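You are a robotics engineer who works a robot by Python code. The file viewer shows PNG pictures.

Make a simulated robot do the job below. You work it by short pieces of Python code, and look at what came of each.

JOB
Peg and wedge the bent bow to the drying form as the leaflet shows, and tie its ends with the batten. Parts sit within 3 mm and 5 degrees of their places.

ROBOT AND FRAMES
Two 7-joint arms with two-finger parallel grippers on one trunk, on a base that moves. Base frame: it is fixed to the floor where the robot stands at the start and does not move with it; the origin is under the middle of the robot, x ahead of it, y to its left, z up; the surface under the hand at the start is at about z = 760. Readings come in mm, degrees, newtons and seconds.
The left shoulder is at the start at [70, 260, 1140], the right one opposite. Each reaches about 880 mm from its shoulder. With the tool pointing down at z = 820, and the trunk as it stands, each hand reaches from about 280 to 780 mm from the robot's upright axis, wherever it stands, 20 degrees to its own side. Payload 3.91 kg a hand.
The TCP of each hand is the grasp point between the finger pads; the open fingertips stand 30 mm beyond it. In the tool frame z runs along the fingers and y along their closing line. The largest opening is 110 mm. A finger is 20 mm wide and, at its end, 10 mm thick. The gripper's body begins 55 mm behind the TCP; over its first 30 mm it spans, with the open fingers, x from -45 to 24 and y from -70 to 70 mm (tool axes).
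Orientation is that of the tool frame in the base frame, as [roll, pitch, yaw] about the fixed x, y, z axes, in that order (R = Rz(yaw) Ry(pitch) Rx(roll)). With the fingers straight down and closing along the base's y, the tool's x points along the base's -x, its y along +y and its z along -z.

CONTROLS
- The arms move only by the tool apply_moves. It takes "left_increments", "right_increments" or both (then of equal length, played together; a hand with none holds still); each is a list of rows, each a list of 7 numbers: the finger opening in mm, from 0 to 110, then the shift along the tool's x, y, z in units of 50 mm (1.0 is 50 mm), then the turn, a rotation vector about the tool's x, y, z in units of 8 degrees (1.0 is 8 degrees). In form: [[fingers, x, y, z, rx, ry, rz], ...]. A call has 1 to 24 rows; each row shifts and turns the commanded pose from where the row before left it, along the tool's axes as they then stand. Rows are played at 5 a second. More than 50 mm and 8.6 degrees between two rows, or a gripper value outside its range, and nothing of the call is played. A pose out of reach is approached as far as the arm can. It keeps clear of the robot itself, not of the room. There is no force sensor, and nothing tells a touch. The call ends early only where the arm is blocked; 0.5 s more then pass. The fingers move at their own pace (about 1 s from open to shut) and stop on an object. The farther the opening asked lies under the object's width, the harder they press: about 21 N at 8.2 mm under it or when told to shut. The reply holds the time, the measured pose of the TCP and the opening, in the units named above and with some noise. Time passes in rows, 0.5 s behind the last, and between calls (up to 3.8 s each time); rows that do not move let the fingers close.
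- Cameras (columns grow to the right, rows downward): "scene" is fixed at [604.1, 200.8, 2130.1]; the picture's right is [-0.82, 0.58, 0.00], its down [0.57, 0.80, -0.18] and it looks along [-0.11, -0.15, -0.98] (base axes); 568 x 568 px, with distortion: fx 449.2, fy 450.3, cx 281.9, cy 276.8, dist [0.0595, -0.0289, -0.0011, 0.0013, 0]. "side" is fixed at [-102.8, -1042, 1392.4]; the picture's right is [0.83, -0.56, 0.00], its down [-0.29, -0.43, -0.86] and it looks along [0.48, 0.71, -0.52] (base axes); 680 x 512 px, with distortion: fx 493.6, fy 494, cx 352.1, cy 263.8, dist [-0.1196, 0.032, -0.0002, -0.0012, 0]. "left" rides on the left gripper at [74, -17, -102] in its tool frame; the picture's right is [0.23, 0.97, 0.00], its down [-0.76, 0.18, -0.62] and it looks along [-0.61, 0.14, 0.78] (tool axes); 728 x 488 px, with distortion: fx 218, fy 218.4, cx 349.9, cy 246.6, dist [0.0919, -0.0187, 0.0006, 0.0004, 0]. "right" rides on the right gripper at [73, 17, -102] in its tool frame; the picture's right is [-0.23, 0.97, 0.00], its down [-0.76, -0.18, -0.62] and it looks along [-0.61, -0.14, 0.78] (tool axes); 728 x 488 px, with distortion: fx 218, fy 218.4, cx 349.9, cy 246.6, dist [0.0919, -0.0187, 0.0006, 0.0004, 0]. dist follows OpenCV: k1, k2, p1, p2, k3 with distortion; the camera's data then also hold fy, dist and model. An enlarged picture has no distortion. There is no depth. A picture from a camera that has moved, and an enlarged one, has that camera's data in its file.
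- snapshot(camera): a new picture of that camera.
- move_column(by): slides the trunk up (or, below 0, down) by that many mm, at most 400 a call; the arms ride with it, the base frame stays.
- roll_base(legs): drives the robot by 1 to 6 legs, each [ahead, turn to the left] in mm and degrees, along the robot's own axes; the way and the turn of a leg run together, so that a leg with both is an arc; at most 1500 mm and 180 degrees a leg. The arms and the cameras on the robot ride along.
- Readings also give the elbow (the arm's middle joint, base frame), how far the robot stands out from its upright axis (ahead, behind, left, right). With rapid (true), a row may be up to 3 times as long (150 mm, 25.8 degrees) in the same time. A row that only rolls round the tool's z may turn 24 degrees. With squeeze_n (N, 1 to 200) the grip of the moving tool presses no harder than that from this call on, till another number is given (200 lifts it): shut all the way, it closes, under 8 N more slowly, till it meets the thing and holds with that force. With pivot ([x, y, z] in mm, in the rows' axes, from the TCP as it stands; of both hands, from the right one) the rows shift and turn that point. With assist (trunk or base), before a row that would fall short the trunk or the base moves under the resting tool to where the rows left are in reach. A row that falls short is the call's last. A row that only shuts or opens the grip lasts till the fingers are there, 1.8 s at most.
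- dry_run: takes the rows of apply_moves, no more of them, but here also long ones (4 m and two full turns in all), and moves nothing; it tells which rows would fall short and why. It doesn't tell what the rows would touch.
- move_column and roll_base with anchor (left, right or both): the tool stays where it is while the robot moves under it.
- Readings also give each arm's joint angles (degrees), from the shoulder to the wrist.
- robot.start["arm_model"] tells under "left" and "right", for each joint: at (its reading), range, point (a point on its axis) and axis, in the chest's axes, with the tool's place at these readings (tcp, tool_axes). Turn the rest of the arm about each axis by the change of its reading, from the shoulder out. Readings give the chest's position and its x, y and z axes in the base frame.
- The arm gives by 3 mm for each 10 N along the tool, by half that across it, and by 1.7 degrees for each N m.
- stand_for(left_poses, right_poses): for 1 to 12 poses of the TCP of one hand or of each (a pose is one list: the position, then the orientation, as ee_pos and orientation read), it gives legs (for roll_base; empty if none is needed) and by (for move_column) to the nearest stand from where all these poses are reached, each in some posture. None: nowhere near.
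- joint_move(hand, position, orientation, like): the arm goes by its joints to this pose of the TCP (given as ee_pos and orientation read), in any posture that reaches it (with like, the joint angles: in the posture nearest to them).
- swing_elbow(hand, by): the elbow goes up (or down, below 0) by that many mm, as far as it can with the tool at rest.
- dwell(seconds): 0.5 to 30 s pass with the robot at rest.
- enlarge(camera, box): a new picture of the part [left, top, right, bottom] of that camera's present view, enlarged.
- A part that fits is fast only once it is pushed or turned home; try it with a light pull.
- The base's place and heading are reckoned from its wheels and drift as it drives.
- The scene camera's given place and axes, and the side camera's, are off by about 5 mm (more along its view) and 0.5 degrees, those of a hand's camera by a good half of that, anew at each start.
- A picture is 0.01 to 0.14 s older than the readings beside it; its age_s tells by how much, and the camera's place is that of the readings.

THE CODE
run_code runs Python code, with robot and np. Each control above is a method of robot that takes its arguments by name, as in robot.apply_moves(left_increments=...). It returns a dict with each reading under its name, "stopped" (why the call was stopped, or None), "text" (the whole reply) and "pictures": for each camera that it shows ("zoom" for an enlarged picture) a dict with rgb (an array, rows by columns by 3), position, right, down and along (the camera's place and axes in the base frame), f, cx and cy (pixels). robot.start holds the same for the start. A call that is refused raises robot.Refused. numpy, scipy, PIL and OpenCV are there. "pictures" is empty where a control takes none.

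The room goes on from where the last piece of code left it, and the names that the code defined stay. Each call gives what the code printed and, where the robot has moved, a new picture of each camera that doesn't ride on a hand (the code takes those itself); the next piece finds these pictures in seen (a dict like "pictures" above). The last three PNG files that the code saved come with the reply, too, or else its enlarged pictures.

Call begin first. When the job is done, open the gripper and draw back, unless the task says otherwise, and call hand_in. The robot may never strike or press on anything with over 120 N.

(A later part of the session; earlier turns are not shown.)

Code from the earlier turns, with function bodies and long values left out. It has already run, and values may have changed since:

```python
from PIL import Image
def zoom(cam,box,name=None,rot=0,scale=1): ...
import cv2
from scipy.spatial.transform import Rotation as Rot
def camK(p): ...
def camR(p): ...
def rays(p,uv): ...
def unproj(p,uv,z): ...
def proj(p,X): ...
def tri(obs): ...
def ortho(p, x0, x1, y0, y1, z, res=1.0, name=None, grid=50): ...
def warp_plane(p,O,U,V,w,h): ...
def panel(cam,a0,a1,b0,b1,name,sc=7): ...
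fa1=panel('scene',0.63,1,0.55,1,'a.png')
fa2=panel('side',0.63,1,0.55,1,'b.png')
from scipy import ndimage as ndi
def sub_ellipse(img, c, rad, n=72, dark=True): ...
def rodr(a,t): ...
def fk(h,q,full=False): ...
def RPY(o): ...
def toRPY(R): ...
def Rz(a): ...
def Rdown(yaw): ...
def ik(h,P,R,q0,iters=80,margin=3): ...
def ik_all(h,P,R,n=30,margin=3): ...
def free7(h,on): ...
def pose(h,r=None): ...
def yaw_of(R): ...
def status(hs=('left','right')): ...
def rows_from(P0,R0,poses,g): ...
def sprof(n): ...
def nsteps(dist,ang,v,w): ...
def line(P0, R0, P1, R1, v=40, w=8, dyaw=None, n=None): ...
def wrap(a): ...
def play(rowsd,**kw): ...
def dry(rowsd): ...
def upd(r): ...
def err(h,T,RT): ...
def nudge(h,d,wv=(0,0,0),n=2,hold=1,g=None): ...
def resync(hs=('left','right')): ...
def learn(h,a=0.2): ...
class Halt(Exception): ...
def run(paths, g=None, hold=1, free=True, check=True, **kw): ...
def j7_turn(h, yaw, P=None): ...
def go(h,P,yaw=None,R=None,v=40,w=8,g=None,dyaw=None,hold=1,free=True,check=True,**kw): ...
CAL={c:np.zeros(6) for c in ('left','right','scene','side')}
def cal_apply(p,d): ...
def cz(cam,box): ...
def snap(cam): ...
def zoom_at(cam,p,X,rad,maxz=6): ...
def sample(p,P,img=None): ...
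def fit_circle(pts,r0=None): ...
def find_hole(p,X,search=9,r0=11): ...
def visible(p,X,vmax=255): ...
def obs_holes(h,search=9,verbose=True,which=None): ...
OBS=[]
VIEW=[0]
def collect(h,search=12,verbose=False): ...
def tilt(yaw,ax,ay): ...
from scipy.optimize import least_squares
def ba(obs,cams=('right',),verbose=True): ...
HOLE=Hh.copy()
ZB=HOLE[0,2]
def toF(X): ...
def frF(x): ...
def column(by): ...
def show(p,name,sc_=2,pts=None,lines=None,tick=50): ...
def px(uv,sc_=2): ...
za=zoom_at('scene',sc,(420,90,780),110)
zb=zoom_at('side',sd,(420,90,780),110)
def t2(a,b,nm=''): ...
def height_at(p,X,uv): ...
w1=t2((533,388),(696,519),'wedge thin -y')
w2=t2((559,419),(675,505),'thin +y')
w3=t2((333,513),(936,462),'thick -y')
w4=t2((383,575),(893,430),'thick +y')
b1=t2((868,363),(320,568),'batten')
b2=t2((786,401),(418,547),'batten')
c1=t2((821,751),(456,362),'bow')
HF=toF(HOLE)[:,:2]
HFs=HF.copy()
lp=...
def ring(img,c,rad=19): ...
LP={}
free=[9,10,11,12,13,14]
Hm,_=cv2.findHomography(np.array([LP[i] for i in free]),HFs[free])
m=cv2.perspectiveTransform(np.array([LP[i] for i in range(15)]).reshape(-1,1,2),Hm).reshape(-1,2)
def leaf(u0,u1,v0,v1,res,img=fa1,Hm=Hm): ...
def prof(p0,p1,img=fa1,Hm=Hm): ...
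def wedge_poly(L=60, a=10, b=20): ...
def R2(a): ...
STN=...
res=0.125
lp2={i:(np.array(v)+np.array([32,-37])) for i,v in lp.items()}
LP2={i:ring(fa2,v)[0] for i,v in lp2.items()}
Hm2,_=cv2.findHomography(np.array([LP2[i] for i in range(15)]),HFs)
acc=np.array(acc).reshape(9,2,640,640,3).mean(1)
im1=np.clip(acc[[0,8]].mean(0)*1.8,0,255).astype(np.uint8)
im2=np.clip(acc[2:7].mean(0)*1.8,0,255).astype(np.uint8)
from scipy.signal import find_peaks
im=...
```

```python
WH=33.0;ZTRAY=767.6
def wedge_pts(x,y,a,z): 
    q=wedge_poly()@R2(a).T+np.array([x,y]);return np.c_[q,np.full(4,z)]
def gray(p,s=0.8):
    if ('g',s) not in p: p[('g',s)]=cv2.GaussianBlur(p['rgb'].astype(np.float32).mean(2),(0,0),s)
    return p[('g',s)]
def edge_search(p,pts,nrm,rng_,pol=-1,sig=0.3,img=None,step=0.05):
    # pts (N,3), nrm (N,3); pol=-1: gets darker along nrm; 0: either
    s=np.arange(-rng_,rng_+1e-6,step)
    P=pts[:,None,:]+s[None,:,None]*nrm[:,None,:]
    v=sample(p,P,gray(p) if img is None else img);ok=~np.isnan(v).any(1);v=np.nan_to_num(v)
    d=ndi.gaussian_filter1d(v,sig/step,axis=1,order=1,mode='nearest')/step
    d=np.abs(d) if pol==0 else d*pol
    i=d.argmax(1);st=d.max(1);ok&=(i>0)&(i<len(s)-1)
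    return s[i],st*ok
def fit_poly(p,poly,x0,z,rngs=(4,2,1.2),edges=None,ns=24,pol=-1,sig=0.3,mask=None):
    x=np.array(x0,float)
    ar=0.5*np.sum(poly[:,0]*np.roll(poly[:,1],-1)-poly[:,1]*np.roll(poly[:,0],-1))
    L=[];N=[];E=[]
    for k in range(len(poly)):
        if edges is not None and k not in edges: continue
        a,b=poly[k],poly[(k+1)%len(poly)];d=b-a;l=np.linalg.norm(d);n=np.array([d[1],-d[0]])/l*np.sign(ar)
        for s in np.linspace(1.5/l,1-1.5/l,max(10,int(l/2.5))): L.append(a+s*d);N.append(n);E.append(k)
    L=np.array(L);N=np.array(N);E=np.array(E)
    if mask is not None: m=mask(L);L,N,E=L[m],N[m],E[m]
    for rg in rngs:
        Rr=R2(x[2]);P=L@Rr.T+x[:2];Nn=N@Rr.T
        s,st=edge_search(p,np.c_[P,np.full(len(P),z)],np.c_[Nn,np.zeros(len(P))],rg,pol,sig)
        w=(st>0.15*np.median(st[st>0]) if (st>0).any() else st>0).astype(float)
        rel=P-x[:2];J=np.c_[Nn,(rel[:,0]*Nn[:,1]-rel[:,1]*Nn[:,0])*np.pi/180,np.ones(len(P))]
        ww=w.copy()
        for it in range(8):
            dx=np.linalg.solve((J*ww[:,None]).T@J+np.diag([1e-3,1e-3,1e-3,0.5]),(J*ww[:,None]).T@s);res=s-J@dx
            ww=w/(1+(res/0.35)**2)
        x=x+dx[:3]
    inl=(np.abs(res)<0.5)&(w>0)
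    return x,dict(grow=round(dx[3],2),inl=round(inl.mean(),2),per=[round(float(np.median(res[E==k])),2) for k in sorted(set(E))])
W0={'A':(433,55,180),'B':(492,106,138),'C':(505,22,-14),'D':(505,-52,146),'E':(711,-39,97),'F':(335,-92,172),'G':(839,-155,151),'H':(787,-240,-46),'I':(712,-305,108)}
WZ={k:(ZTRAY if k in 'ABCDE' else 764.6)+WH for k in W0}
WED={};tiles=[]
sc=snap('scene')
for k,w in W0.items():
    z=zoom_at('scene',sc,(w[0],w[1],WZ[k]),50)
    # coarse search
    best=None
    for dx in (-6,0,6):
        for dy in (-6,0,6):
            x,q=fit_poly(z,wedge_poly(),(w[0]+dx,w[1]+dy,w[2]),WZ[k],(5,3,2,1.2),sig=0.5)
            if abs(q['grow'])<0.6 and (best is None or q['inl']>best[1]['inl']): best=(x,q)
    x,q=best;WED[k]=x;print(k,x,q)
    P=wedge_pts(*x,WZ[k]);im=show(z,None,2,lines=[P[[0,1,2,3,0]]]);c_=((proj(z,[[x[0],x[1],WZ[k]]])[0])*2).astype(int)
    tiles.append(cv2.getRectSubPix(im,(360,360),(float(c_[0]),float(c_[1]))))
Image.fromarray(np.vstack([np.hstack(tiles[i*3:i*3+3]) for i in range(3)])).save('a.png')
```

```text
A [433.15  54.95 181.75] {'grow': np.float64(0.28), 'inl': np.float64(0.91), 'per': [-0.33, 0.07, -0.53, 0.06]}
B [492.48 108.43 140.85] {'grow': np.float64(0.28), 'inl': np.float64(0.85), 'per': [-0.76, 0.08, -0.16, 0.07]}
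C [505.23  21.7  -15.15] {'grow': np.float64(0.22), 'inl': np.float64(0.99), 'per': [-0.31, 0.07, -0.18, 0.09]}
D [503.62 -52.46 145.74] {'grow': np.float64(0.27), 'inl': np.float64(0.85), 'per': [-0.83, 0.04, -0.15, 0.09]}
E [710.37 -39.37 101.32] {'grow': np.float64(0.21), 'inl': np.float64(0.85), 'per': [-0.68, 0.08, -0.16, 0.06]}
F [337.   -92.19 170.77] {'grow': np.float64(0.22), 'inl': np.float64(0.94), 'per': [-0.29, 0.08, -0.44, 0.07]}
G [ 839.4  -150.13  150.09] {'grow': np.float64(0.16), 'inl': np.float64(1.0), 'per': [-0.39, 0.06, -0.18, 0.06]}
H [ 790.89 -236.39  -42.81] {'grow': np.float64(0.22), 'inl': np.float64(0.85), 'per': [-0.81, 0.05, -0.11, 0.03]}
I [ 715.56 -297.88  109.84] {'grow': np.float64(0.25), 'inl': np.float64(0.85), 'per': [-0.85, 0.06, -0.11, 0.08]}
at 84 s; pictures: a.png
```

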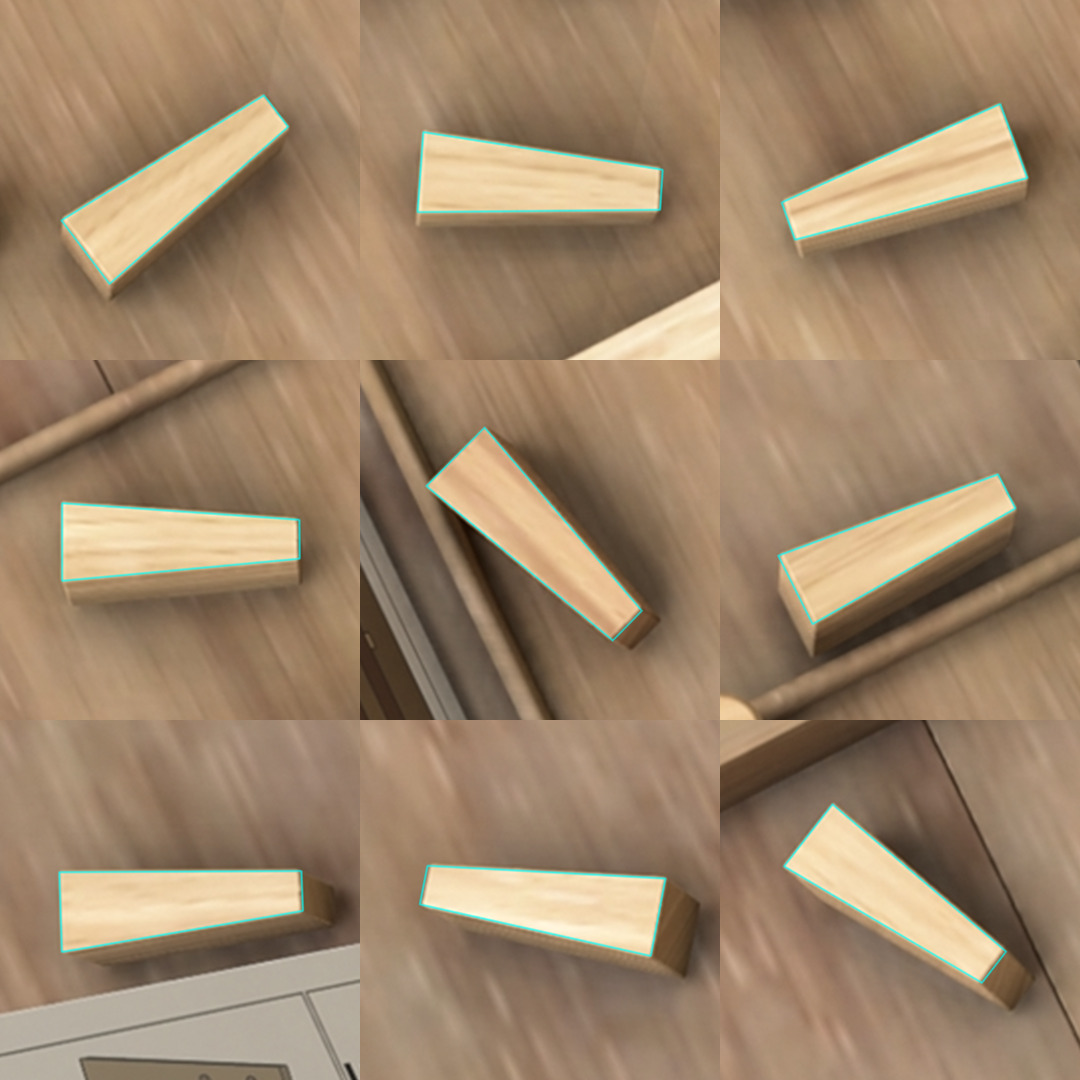

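```python
def wedge_poly(L=59.7,a=10.5,b=20.5):
    return np.array([[L/2,a/2],[L/2,-a/2],[-L/2,-b/2],[-L/2,b/2]])
def find_wedge(z,w,zt,wide=True,sig=0.35,mask=None):
    best=None
    for dx in ((-5,0,5) if wide else (0,)):
        for dy in ((-5,0,5) if wide else (0,)):
            try: x,q=fit_poly(z,wedge_poly(),(w[0]+dx,w[1]+dy,w[2]),zt,(4,2.5,1.5,1.0),sig=sig,mask=mask)
            except np.linalg.LinAlgError: continue
            s=q['inl']-abs(q['grow'])*0.3
            if best is None or s>best[2]: best=(x,q,s)
    return best[0],best[1]
WOBS=[]
def collect_w(cam,keys='ABCDEFGHI'):
    if cam in('left','right'): upd(robot.dwell(seconds=0.5))
    p=snap(cam);out=[]
    for k in keys:
        X=np.r_[WED[k][:2],WZ[k]]
        if cam in('left','right') and not all(visible(p,c_,250) for c_ in wedge_pts(*WED[k],WZ[k])): continue
        z=zoom_at(cam,p,X,45);x,q=find_wedge(z,WED[k],WZ[k],sig=0.35 if cam in('left','right') else 0.5)
        ok=q['inl']>0.8 and abs(q['grow'])<0.6 and max(np.abs(q['per']))<1.2
        out.append((k,(x-WED[k]).round(1).tolist(),float(q['inl']),float(q['grow']),bool(ok)))
        if ok: WOBS.append(dict(cam=cam,k=k,raw=z['raw'],uv=proj(z,[[x[0],x[1],WZ[k]]])[0],view=VIEW[0]))
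    print('view',VIEW[0],cam,out);VIEW[0]+=1
collect_w('scene');collect_w('side')
for P,y,ax,ay in [((500,100,930),0,0,0),((500,20,915),90,0,0),((480,0,915),-80,0,0),((500,60,990),-60,0,0),((520,40,940),0,0,25),((500,80,940),30,-20,10)]:
    try:
        go('left',P,R=tilt(y,ax,ay));collect_w('left','ABCDEF')
    except Halt as e: print(P,y,e)
status()
```

```text
view 11 scene [('A', [-0.1, 0.0, 0.0], 1.0, 0.07, True), ('B', [0.2, -0.2, 0.0], 1.0, 0.07, True), ('C', [-0.0, 0.0, -0.0], 1.0, 0.06, True), ('D', [0.2, 0.0, 0.0], 1.0, 0.06, True), ('E', [0.1, -0.2, 0.0], 1.0, 0.01, True), ('F', [-0.1, -0.3, 0.0], 1.0, 0.01, True), ('G', [0.2, -0.1, -0.0], 1.0, 0.0, True), ('H', [-0.3, 0.4, -0.0], 1.0, 0.01, True), ('I', [0.2, -0.3, 0.0], 1.0, 0.03, True)]
view 12 side [('A', [0.4, -0.5, 0.1], 1.0, 0.14, True), ('B', [1.0, -0.3, 0.2], 1.0, 0.05, True), ('C', [0.6, 0.0, -0.1], 1.0, 0.11, True), ('D', [0.9, -0.1, 0.1], 1.0, 0.05, True), ('E', [0.7, 0.3, 0.5], 1.0, 0.04, True), ('F', [-2.3, -5.3, 0.0], 0.91, 0.08, True), ('G', [-1.8, 4.9, 2.0], 0.86, 0.04, True), ('H', [-3.4, -4.3, 0.2], 1.0, 0.05, True), ('I', [-2.7, -4.3, 0.0], 1.0, -0.05, True)]
view 13 left [('A', [-2.9, -1.6, -0.0], 1.0, 0.16, True), ('B', [-1.6, -1.3, -0.2], 1.0, 0.19, True), ('C', [-2.0, -1.9, -0.1], 1.0, 0.23, True), ('D', [-1.9, -3.0, -0.1], 1.0, 0.26, True)]
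view 14 left [('A', [1.8, 0.1, -0.1], 1.0, 0.2, True), ('C', [2.7, -0.4, -0.1], 1.0, 0.19, True), ('D', [3.0, -2.0, -0.2], 1.0, 0.28, True), ('F', [0.9, -0.5, 0.2], 0.53, 0.07, False)]
view 15 left [('A', [-3.3, 2.8, -0.1], 1.0, 0.21, True), ('C', [-2.5, 2.4, -0.2], 1.0, 0.16, True), ('D', [-2.1, 1.4, -0.1], 1.0, 0.19, True), ('F', [-2.6, 0.8, -0.0], 1.0, -0.04, True)]
view 16 left [('A', [-4.6, 2.1, -0.1], 1.0, 0.11, True), ('B', [-3.6, 2.2, -0.2], 1.0, 0.11, True), ('C', [-4.1, 1.9, -0.4], 0.97, 0.2, True), ('F', [-4.1, 1.7, -0.1], 1.0, -0.04, True)]
view 17 left [('B', [-1.8, -1.5, -0.3], 1.0, 0.17, True), ('E', [-1.0, -3.0, -0.0], 0.98, -0.03, True)]
view 18 left [('B', [-0.3, -1.2, -0.2], 1.0, 0.15, True), ('C', [-0.9, -1.8, -0.2], 1.0, 0.17, True), ('D', [-0.7, -2.9, -0.2], 1.0, 0.27, True), ('E', [1.2, -3.5, -0.0], 0.98, 0.02, True)]
left [498.9, 80.8, 938.7] [159.8, -10.0, 31.6] w 110.1 q [104.0, 17.5, -115.3, 117.9, -55.6, -17.9, 36.5]
right [520.3, -521.9, 1050.4] [179.7, 0.2, -0.1] w 109.9 q [129.9, 50.7, -140.9, 84.9, -74.6, 25.3, -63.3]
base [3.4, -0.7, 0.2] chest [-0.1, -1.3, 1209.8] t 105.6
at 106 s; pictures: scene, side, 290_zoom.png, 291_zoom.png, 292_zoom.png
```

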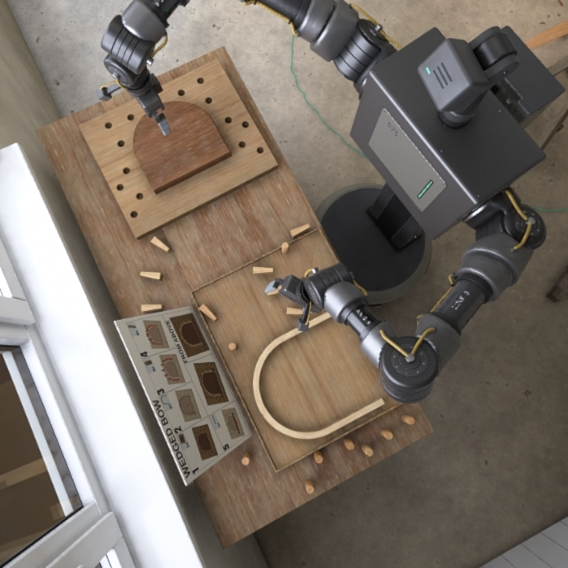

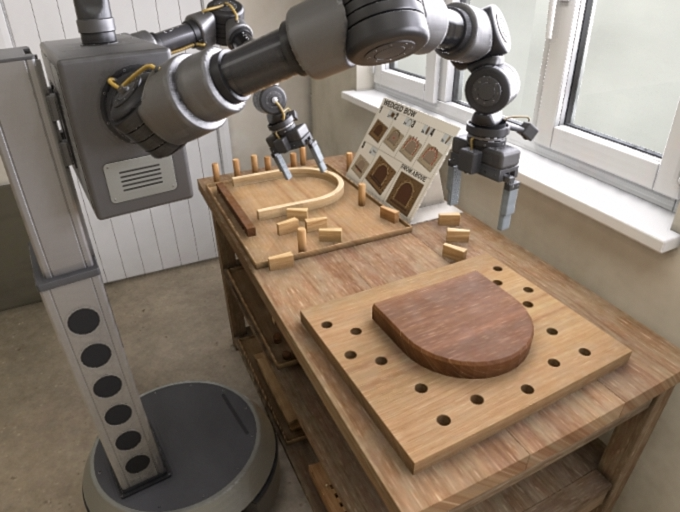

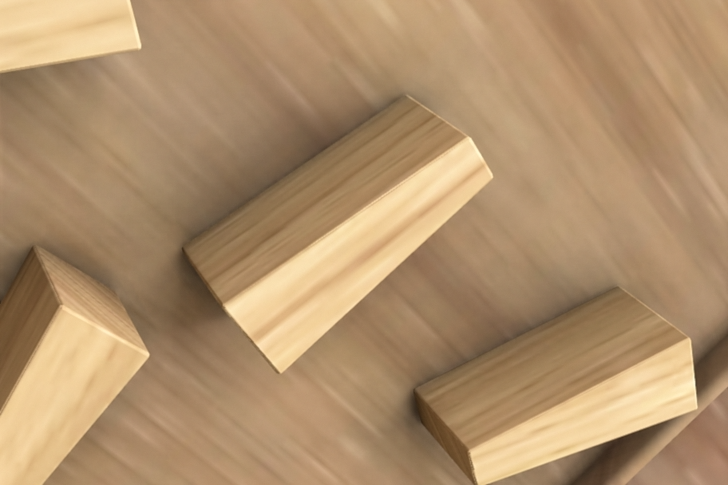

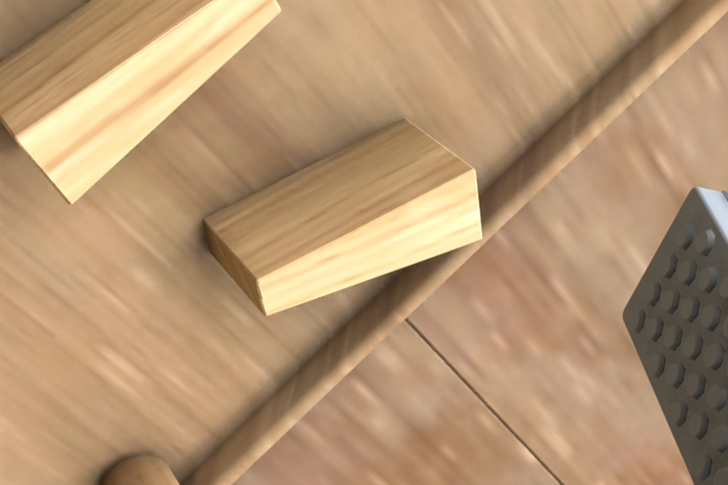

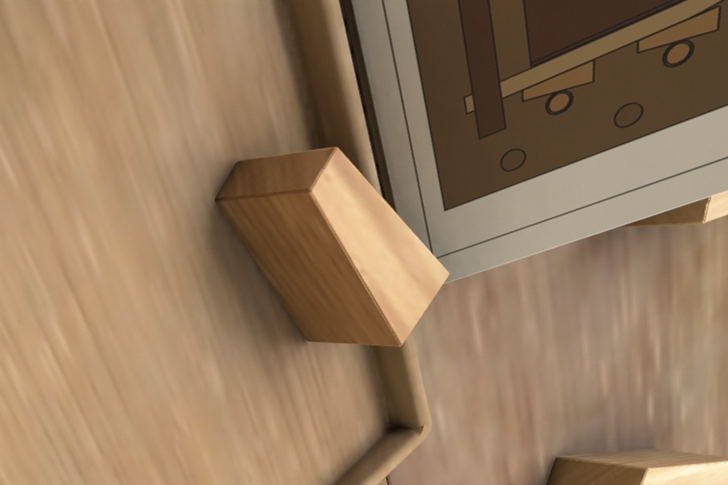

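```python
for k in WZ: WZ[k]=ZTRAY+WH
WOBS=[o for o in WOBS if o['cam'] not in('scene','side')]
go('left',(480,450,980),20)
for P,y,ax,ay in [((600,-260,930),0,0,0),((500,-30,930),0,0,0),((480,-20,920),90,0,0),((560,-180,960),-120,0,10)]:
    try:
        go('right',P,R=tilt(y,ax,ay));collect_w('right')
    except Halt as e: print(P,y,e)
go('right',(480,-480,1000),0)
collect_w('scene');collect_w('side','ABCDEFHI')
def ba2(cams=('left','right','scene','side')):
    keys=list(WED);obs=OBS+WOBS;views=sorted(set(o['view'] for o in obs if o['cam'] in('left','right')))
    def unpack(x):
        c={k:x[6*i:6*i+6] for i,k in enumerate(cams)};n=6*len(cams)
        Hh=np.c_[x[n+2:n+32].reshape(-1,2),np.full(15,x[n])];Wd=np.c_[x[n+32:].reshape(-1,2),np.full(9,x[n+1])];return c,Hh,Wd
    pre=[]
    for o in obs:
        R=camR(o['raw']);pre.append((R,np.array(o['raw']['position'],float),R.T@rays(o['raw'],[o['uv']])[0]))
    def res(x):
        c,Hh,Wd=unpack(x);out=[];Rc={k:Rot.from_rotvec(c[k][3:],degrees=True).as_matrix() for k in c}
        for o,(R,pos,vc) in zip(obs,pre):
            v=R@Rc[o['cam']]@vc;v/=np.linalg.norm(v)
            X=Hh[o['i']] if 'i' in o else Wd[keys.index(o['k'])]
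            d=X-pos-R@c[o['cam']][:3];e=d-v*(d@v);out+=list(e*(1 if o['cam'] in('left','right') else 2.5))
        for k in cams: out+=list(c[k][:3]/4*0.3)+list(c[k][3:]/0.4*0.3)
        return np.array(out)
    x0=np.r_[np.concatenate([CAL[k] for k in cams]),ZB,WZ['A'],HOLE[:,:2].ravel(),np.array([WED[k][:2] for k in keys]).ravel()]
    s=least_squares(res,x0,loss='soft_l1',f_scale=0.7);c,Hh,Wd=unpack(s.x)
    e=res(s.x)[:3*len(obs)].reshape(-1,3)
    print(c,'z',Hh[0,2],Wd[0,2],'rms',np.sqrt((e**2).sum(1).mean()))
    for v in sorted(set(o['view'] for o in obs)):
        m=[k for k,o in enumerate(obs) if o['view']==v];print(v,obs[m[0]]['cam'],len(m),e[m].mean(0),e[m].std(0))
    return c,Hh,Wd
c,Hh,Wd=ba2();print((Hh-HOLE).T);print((Wd[:,:2]-np.array([WED[k][:2] for k in WED])).T)
```

```text
view 19 right []
view 20 right [('A', [1.0, 0.1, -0.1], 1.0, 0.08, True), ('B', [1.6, 0.1, -0.2], 1.0, 0.06, True), ('C', [1.2, 0.0, -0.3], 0.95, 0.07, True), ('D', [1.7, -0.4, -0.1], 1.0, 0.07, True)]
view 21 right [('A', [0.1, 2.2, -0.0], 0.98, 0.07, True), ('C', [0.2, 2.3, 0.0], 1.0, 0.01, True), ('D', [0.6, 1.9, -0.0], 1.0, 0.04, True), ('E', [-0.1, 2.1, 0.0], 0.98, -0.21, True)]
(560, -180, 960) -120 right hand would fall short: row 13, 14, 15, 16, 17, 18, 19, 20, 21, 22 (row 13: joint 3, 7 at its end (1 is at the shoulder); short by 5.0 mm and 3.0 degrees; another posture of the arm reaches the last pose; with assist the robot looks for a place from which the rows are in reach)
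view 22 scene [('A', [-0.1, 0.0, 0.0], 1.0, 0.07, True), ('B', [0.2, -0.2, 0.0], 1.0, 0.08, True), ('C', [-0.0, 0.0, 0.0], 1.0, 0.06, True), ('D', [0.2, 0.0, 0.0], 1.0, 0.06, True), ('E', [0.1, -0.2, 0.0], 1.0, 0.01, True), ('F', [0.5, 0.4, 0.0], 1.0, -0.01, True), ('G', [-0.3, 0.6, 0.0], 1.0, -0.01, True), ('H', [-0.7, 1.3, -0.0], 1.0, -0.01, True), ('I', [-0.2, 1.0, 0.0], 1.0, 0.01, True)]
view 23 side [('A', [0.4, -0.5, 0.1], 1.0, 0.15, True), ('B', [1.1, -0.3, 0.2], 1.0, 0.05, True), ('C', [0.6, -0.0, -0.1], 1.0, 0.11, True), ('D', [1.1, -0.2, 0.2], 1.0, 0.04, True), ('E', [0.7, 0.0, 0.4], 1.0, 0.05, True), ('F', [-4.6, -10.0, 0.0], 0.85, 0.04, True), ('H', [-7.5, -8.4, 0.2], 0.64, 0.12, False), ('I', [-6.7, -8.7, 0.0], 0.68, 0.05, False)]
{'left': array([-2.28, -0.81,  1.17,  0.5 ,  0.05, -0.01]), 'right': array([ 2.89, -1.54,  1.9 , -0.28, -0.06, -0.02]), 'scene': array([-6.18,  1.54, -5.82, -0.22, -0.03, -0.38]), 'side': array([ 2.91, -4.61,  1.69, -0.14, -0.08, -0.  ])} z 791.5904086506474 799.6550796471022 rms 1.3374723642653599
0 right 4 [-0.52 -0.4   0.24] [0.08 0.04 0.07]
1 right 3 [ 0.01 -0.27  0.08] [0.1  0.16 0.07]
2 right 6 [ 0.53  0.53 -0.06] [0.24 0.09 0.36]
3 right 8 [-0.7  -0.13 -0.01] [0.48 0.21 0.33]
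4 right 6 [ 0.27 -0.08 -0.26] [0.17 0.1  0.2 ]
5 right 6 [-0.32 -0.45 -0.06] [0.21 0.1  0.11]
6 right 6 [ 0.17  0.72 -0.31] [0.08 0.15 0.22]
7 right 8 [ 0.33 -0.25  0.36] [0.24 0.42 0.14]
8 right 3 [-0.42  0.31 -0.1 ] [0.11 0.22 0.17]
9 right 3 [-0.81 -0.01  0.45] [0.03 0.09 0.14]
10 right 9 [ 0.33  0.1  -0.13] [0.22 0.08 0.11]
13 left 4 [ 0.35  0.02 -0.17] [0.09 0.12 0.08]
14 left 3 [ 0.19 -0.01 -0.06] [0.12 0.2  0.08]
15 left 4 [-0.42  0.35  0.38] [0.79 0.34 0.56]
16 left 4 [ 0.3  -0.37  0.12] [0.79 0.38 0.56]
17 left 2 [-0.35  0.79 -0.35] [0.21 0.38 0.45]
18 left 4 [-0.15 -0.19  0.  ] [0.21 0.15 0.28]
20 right 4 [-0.46  0.55  0.26] [0.15 0.39 0.07]
21 right 4 [ 0.   -0.72  0.06] [0.17 0.19 0.1 ]
22 scene 9 [0.07 0.   0.  ] [0.17 0.21 0.03]
23 side 6 [0.59 0.83 1.7 ] [1.79 2.01 4.45]
100 scene 15 [-0.04 -0.    0.  ] [0.24 0.11 0.08]
101 side 15 [ 0.04 -0.    0.04] [0.24 0.13 0.28]
[[-0.55 -0.28 -0.36 -0.23 -0.03  0.04  0.34  0.3   0.3  -0.48 -0.25 -0.35  0.31  0.34  0.4 ]
 [ 0.25  0.17 -0.07 -0.14 -0.24 -0.47 -0.19  0.06  0.25  0.34  0.25 -0.22 -0.4   0.05  0.39]
 [-0.28 -0.28 -0.28 -0.28 -0.28 -0.28 -0.28 -0.28 -0.28 -0.28 -0.28 -0.28 -0.28 -0.28 -0.28]]
[[-0.11  0.52  0.2   0.59  0.83  0.26  0.63  0.13  0.45]
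 [ 1.22  1.09  1.2   0.82  0.79  1.11  1.22  1.72  1.26]]
at 121 s; pictures: scene, side, 335_zoom.png, 336_zoom.png, 337_zoom.png
```

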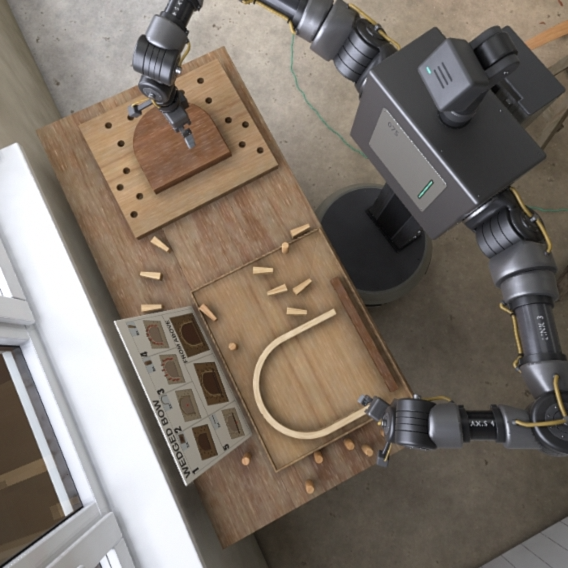

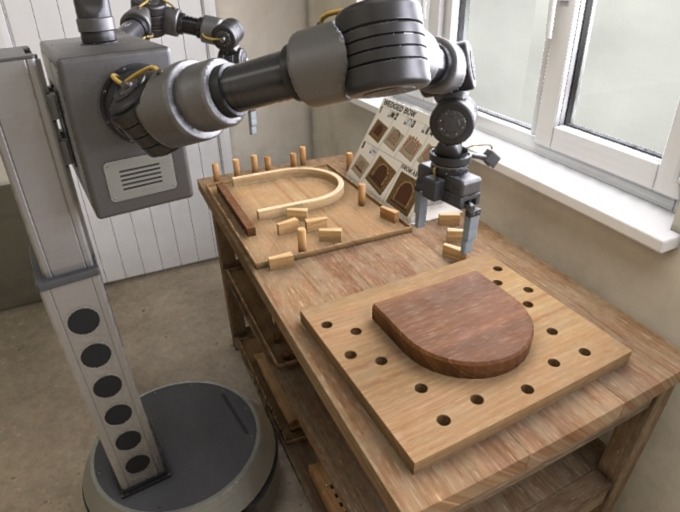

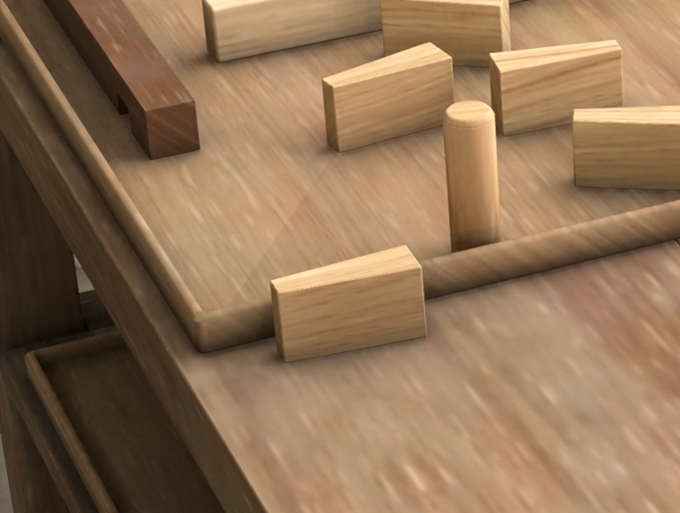

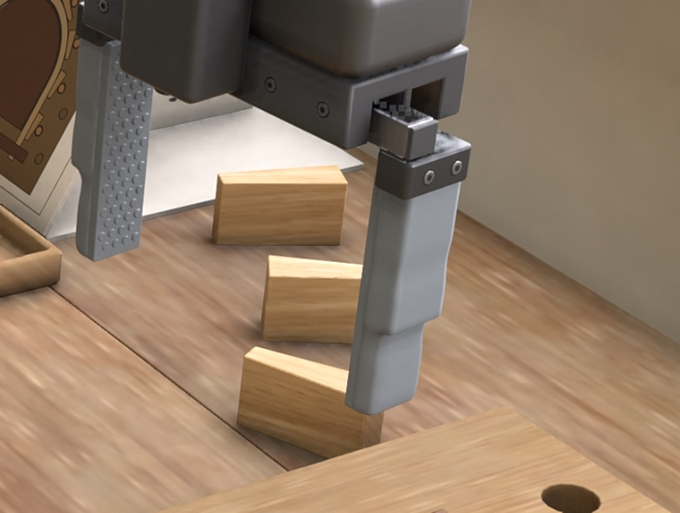

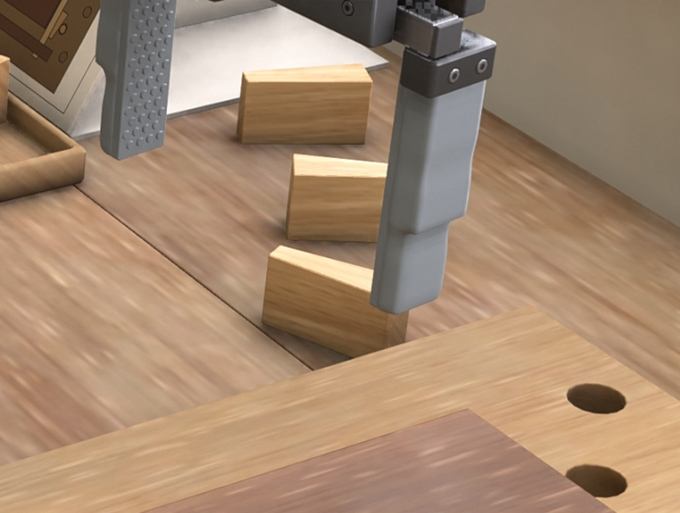

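```python
for k in 'FGHI': WZ[k]=794.2
WOBS=[o for o in WOBS if o['cam']!='side']
go('right',(420,-560,980),0)
collect_w('side','ABCDEFHI')
def ba2(cams=('left','right','scene','side')):
    keys=list(WED);obs=OBS+WOBS
    def unpack(x):
        c={k:x[6*i:6*i+6] for i,k in enumerate(cams)};n=6*len(cams)
        Hh=np.c_[x[n+3:n+33].reshape(-1,2),np.full(15,x[n])];Wd=np.c_[x[n+33:].reshape(-1,2),[x[n+1]]*5+[x[n+2]]*4];return c,Hh,Wd
    pre=[]
    for o in obs:
        R=camR(o['raw']);pre.append((R,np.array(o['raw']['position'],float),R.T@rays(o['raw'],[o['uv']])[0]))
    def res(x):
        c,Hh,Wd=unpack(x);out=[];Rc={k:Rot.from_rotvec(c[k][3:],degrees=True).as_matrix() for k in c}
        for o,(R,pos,vc) in zip(obs,pre):
            v=R@Rc[o['cam']]@vc;v/=np.linalg.norm(v)
            X=Hh[o['i']] if 'i' in o else Wd[keys.index(o['k'])]
            d=X-pos-R@c[o['cam']][:3];e=d-v*(d@v);out+=list(e*(1 if o['cam'] in('left','right') else 2.5))
        for k in cams: out+=list(c[k][:3]/4*0.3)+list(c[k][3:]/0.4*0.3)
        return np.array(out)
    x0=np.r_[np.concatenate([CAL[k] for k in cams]),ZB,WZ['A'],WZ['F'],HOLE[:,:2].ravel(),np.array([WED[k][:2] for k in keys]).ravel()]
    s=least_squares(res,x0,loss='soft_l1',f_scale=0.7);c,Hh,Wd=unpack(s.x)
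    e=res(s.x)[:3*len(obs)].reshape(-1,3)
    print(c,'z',Hh[0,2],Wd[0,2],Wd[-1,2],'rms',np.sqrt((e**2).sum(1).mean()))
    for v in sorted(set(o['view'] for o in obs)):
        m=[k for k,o in enumerate(obs) if o['view']==v];print(v,obs[m[0]]['cam'],len(m),e[m].mean(0),e[m].std(0))
    return c,Hh,Wd
c,Hh,Wd=ba2();print((Hh-HOLE).T);print((Wd[:,:2]-np.array([WED[k][:2] for k in WED])).T)
Image.fromarray(np.zeros((8,8,3),np.uint8)).save('n.png')
```

```text
view 24 side [('A', [0.4, -0.5, 0.1], 1.0, 0.15, True), ('B', [1.1, -0.3, 0.2], 1.0, 0.05, True), ('C', [0.4, 0.1, -0.0], 1.0, 0.08, True), ('D', [1.0, -0.1, 0.2], 1.0, 0.06, True), ('E', [0.7, 0.0, 0.3], 1.0, 0.05, True), ('F', [0.5, 0.6, -1.2], 0.98, 0.01, True), ('H', [-2.7, 0.0, 0.0], 0.44, 0.03, False), ('I', [1.8, -0.2, 0.1], 0.95, 0.02, True)]
{'left': array([-1.75, -1.07,  1.31,  0.45, -0.03, -0.17]), 'right': array([ 2.84, -1.59,  2.  , -0.28, -0.05, -0.03]), 'scene': array([-6.21,  2.35, -5.65, -0.19, -0.02, -0.39]), 'side': array([ 2.96, -3.7 ,  1.74, -0.1 , -0.08, -0.02])} z 791.4188790585645 799.7940514784057 794.3625870865865 rms 0.5865277707151519
0 right 4 [-0.5  -0.4   0.22] [0.1  0.04 0.07]
1 right 3 [ 0.01 -0.34  0.09] [0.09 0.15 0.09]
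2 right 6 [ 0.53  0.52 -0.06] [0.23 0.08 0.35]
3 right 8 [-0.71 -0.18 -0.02] [0.48 0.23 0.32]
4 right 6 [ 0.28 -0.09 -0.28] [0.18 0.09 0.21]
5 right 6 [-0.34 -0.41 -0.07] [0.23 0.08 0.1 ]
6 right 6 [ 0.19  0.74 -0.31] [0.09 0.15 0.22]
7 right 8 [ 0.29 -0.22  0.36] [0.25 0.42 0.14]
8 right 3 [-0.44  0.28 -0.11] [0.11 0.2  0.19]
9 right 3 [-0.8  -0.01  0.44] [0.03 0.08 0.14]
10 right 9 [ 0.34  0.11 -0.15] [0.23 0.06 0.11]
13 left 4 [ 0.17 -0.06 -0.05] [0.06 0.03 0.02]
14 left 3 [ 0.15  0.07 -0.08] [0.14 0.16 0.08]
15 left 4 [-0.08  0.38  0.13] [0.11 0.12 0.08]
16 left 4 [ 0.42 -0.38 -0.08] [0.22 0.24 0.15]
17 left 2 [-0.24  0.69 -0.23] [0.23 0.09 0.35]
18 left 4 [-0.11 -0.26  0.13] [0.14 0.07 0.12]
20 right 4 [-0.53  0.7   0.34] [0.16 0.4  0.09]
21 right 4 [ 0.02 -0.64  0.07] [0.12 0.18 0.09]
22 scene 9 [ 0.06  0.01 -0.01] [0.16 0.18 0.03]
24 side 7 [-0.06 -0.01 -0.07] [0.14 0.14 0.16]
100 scene 15 [-0.04 -0.01  0.  ] [0.2  0.1  0.08]
101 side 15 [0.03 0.01 0.04] [0.2  0.11 0.24]
[[-0.58 -0.31 -0.4  -0.25 -0.03  0.06  0.38  0.35  0.34 -0.52 -0.29 -0.39  0.36  0.39  0.45]
 [ 0.21  0.1  -0.17 -0.23 -0.3  -0.49 -0.17  0.11  0.33  0.3   0.17 -0.35 -0.4   0.13  0.5 ]
 [-0.45 -0.45 -0.45 -0.45 -0.45 -0.45 -0.45 -0.45 -0.45 -0.45 -0.45 -0.45 -0.45 -0.45 -0.45]]
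[[-0.11  0.49  0.12  0.57  0.77 -0.79  1.47  0.8   0.88]
 [ 1.26  1.15  1.35  1.    1.    0.25  0.05  0.2  -0.55]]
at 122 s; pictures: scene, side, n.png
```

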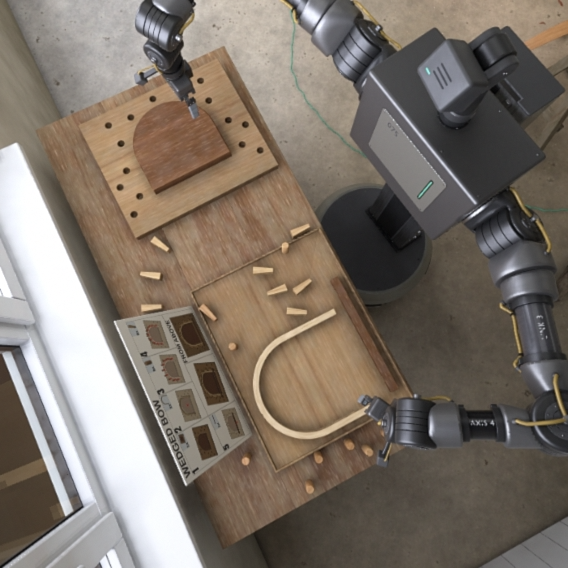

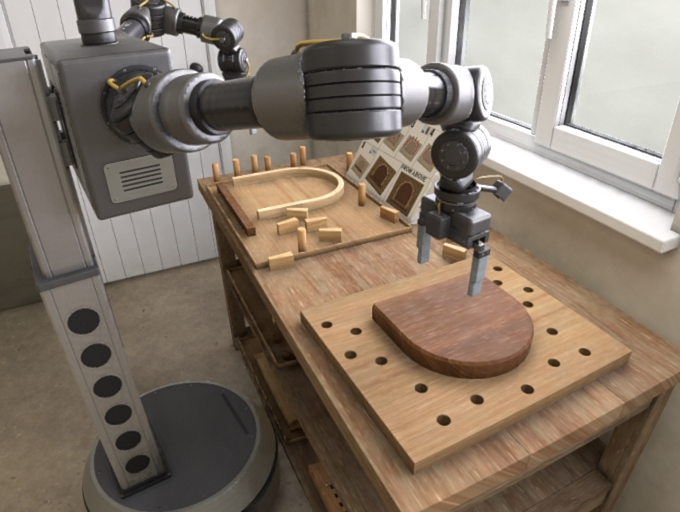

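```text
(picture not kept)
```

```python
for k in c: CAL[k]=c[k]
HOLE=Hh.copy();ZB=HOLE[0,2]
for k,X in zip(WED,Wd): WED[k][:2]=X[:2];WZ[k]=X[2]
ZTRAY=WZ['A']-WH;ZTAB=WZ['F']-WH
def fit_rigid2(A,B):
    ca,cb=A.mean(0),B.mean(0);a=A-ca;b=B-cb
    an=np.degrees(np.arctan2((a[:,0]*b[:,1]-a[:,1]*b[:,0]).sum(),(a*b).sum()));t=cb-R2(an)@ca
    return an,t,np.linalg.norm(A@R2(an).T+t-B,axis=1)
an,t,e=fit_rigid2(HFs,HOLE[:,:2]);FYAW=an%360;FC=np.r_[t,ZB];print(FYAW,FC,e,ZTRAY,ZTAB)
go('left',(450,660,950),40)
sc=snap('scene');sd=snap('side')
PEG0={'a':(411,541),'b':(483,537),'c':(553,540),'d':(587,499),'e':(679,478),'f':(738,516),'g':(848,367),'h':(707,82),'i':(415,-65)}
za=zoom_at('scene',sc,(580,510,800),140);zb=zoom_at('side',sd,(580,510,800),200)
show(za,'a.png');show(zb,'b.png');
zc=zoom_at('side',sd,frF((130,-60,20)),70);show(zc,'c.png');
```

```text
173.79989622205713 [ 496.21 -541.69  791.42] [0.44 0.39 0.43 0.42 0.28 0.35 0.4  0.32 0.64 0.62 0.42 0.54 0.5  0.37 0.63] 766.7940514784057 761.3625870865865
at 124 s; pictures: scene, side, a.png, b.png, c.png
```

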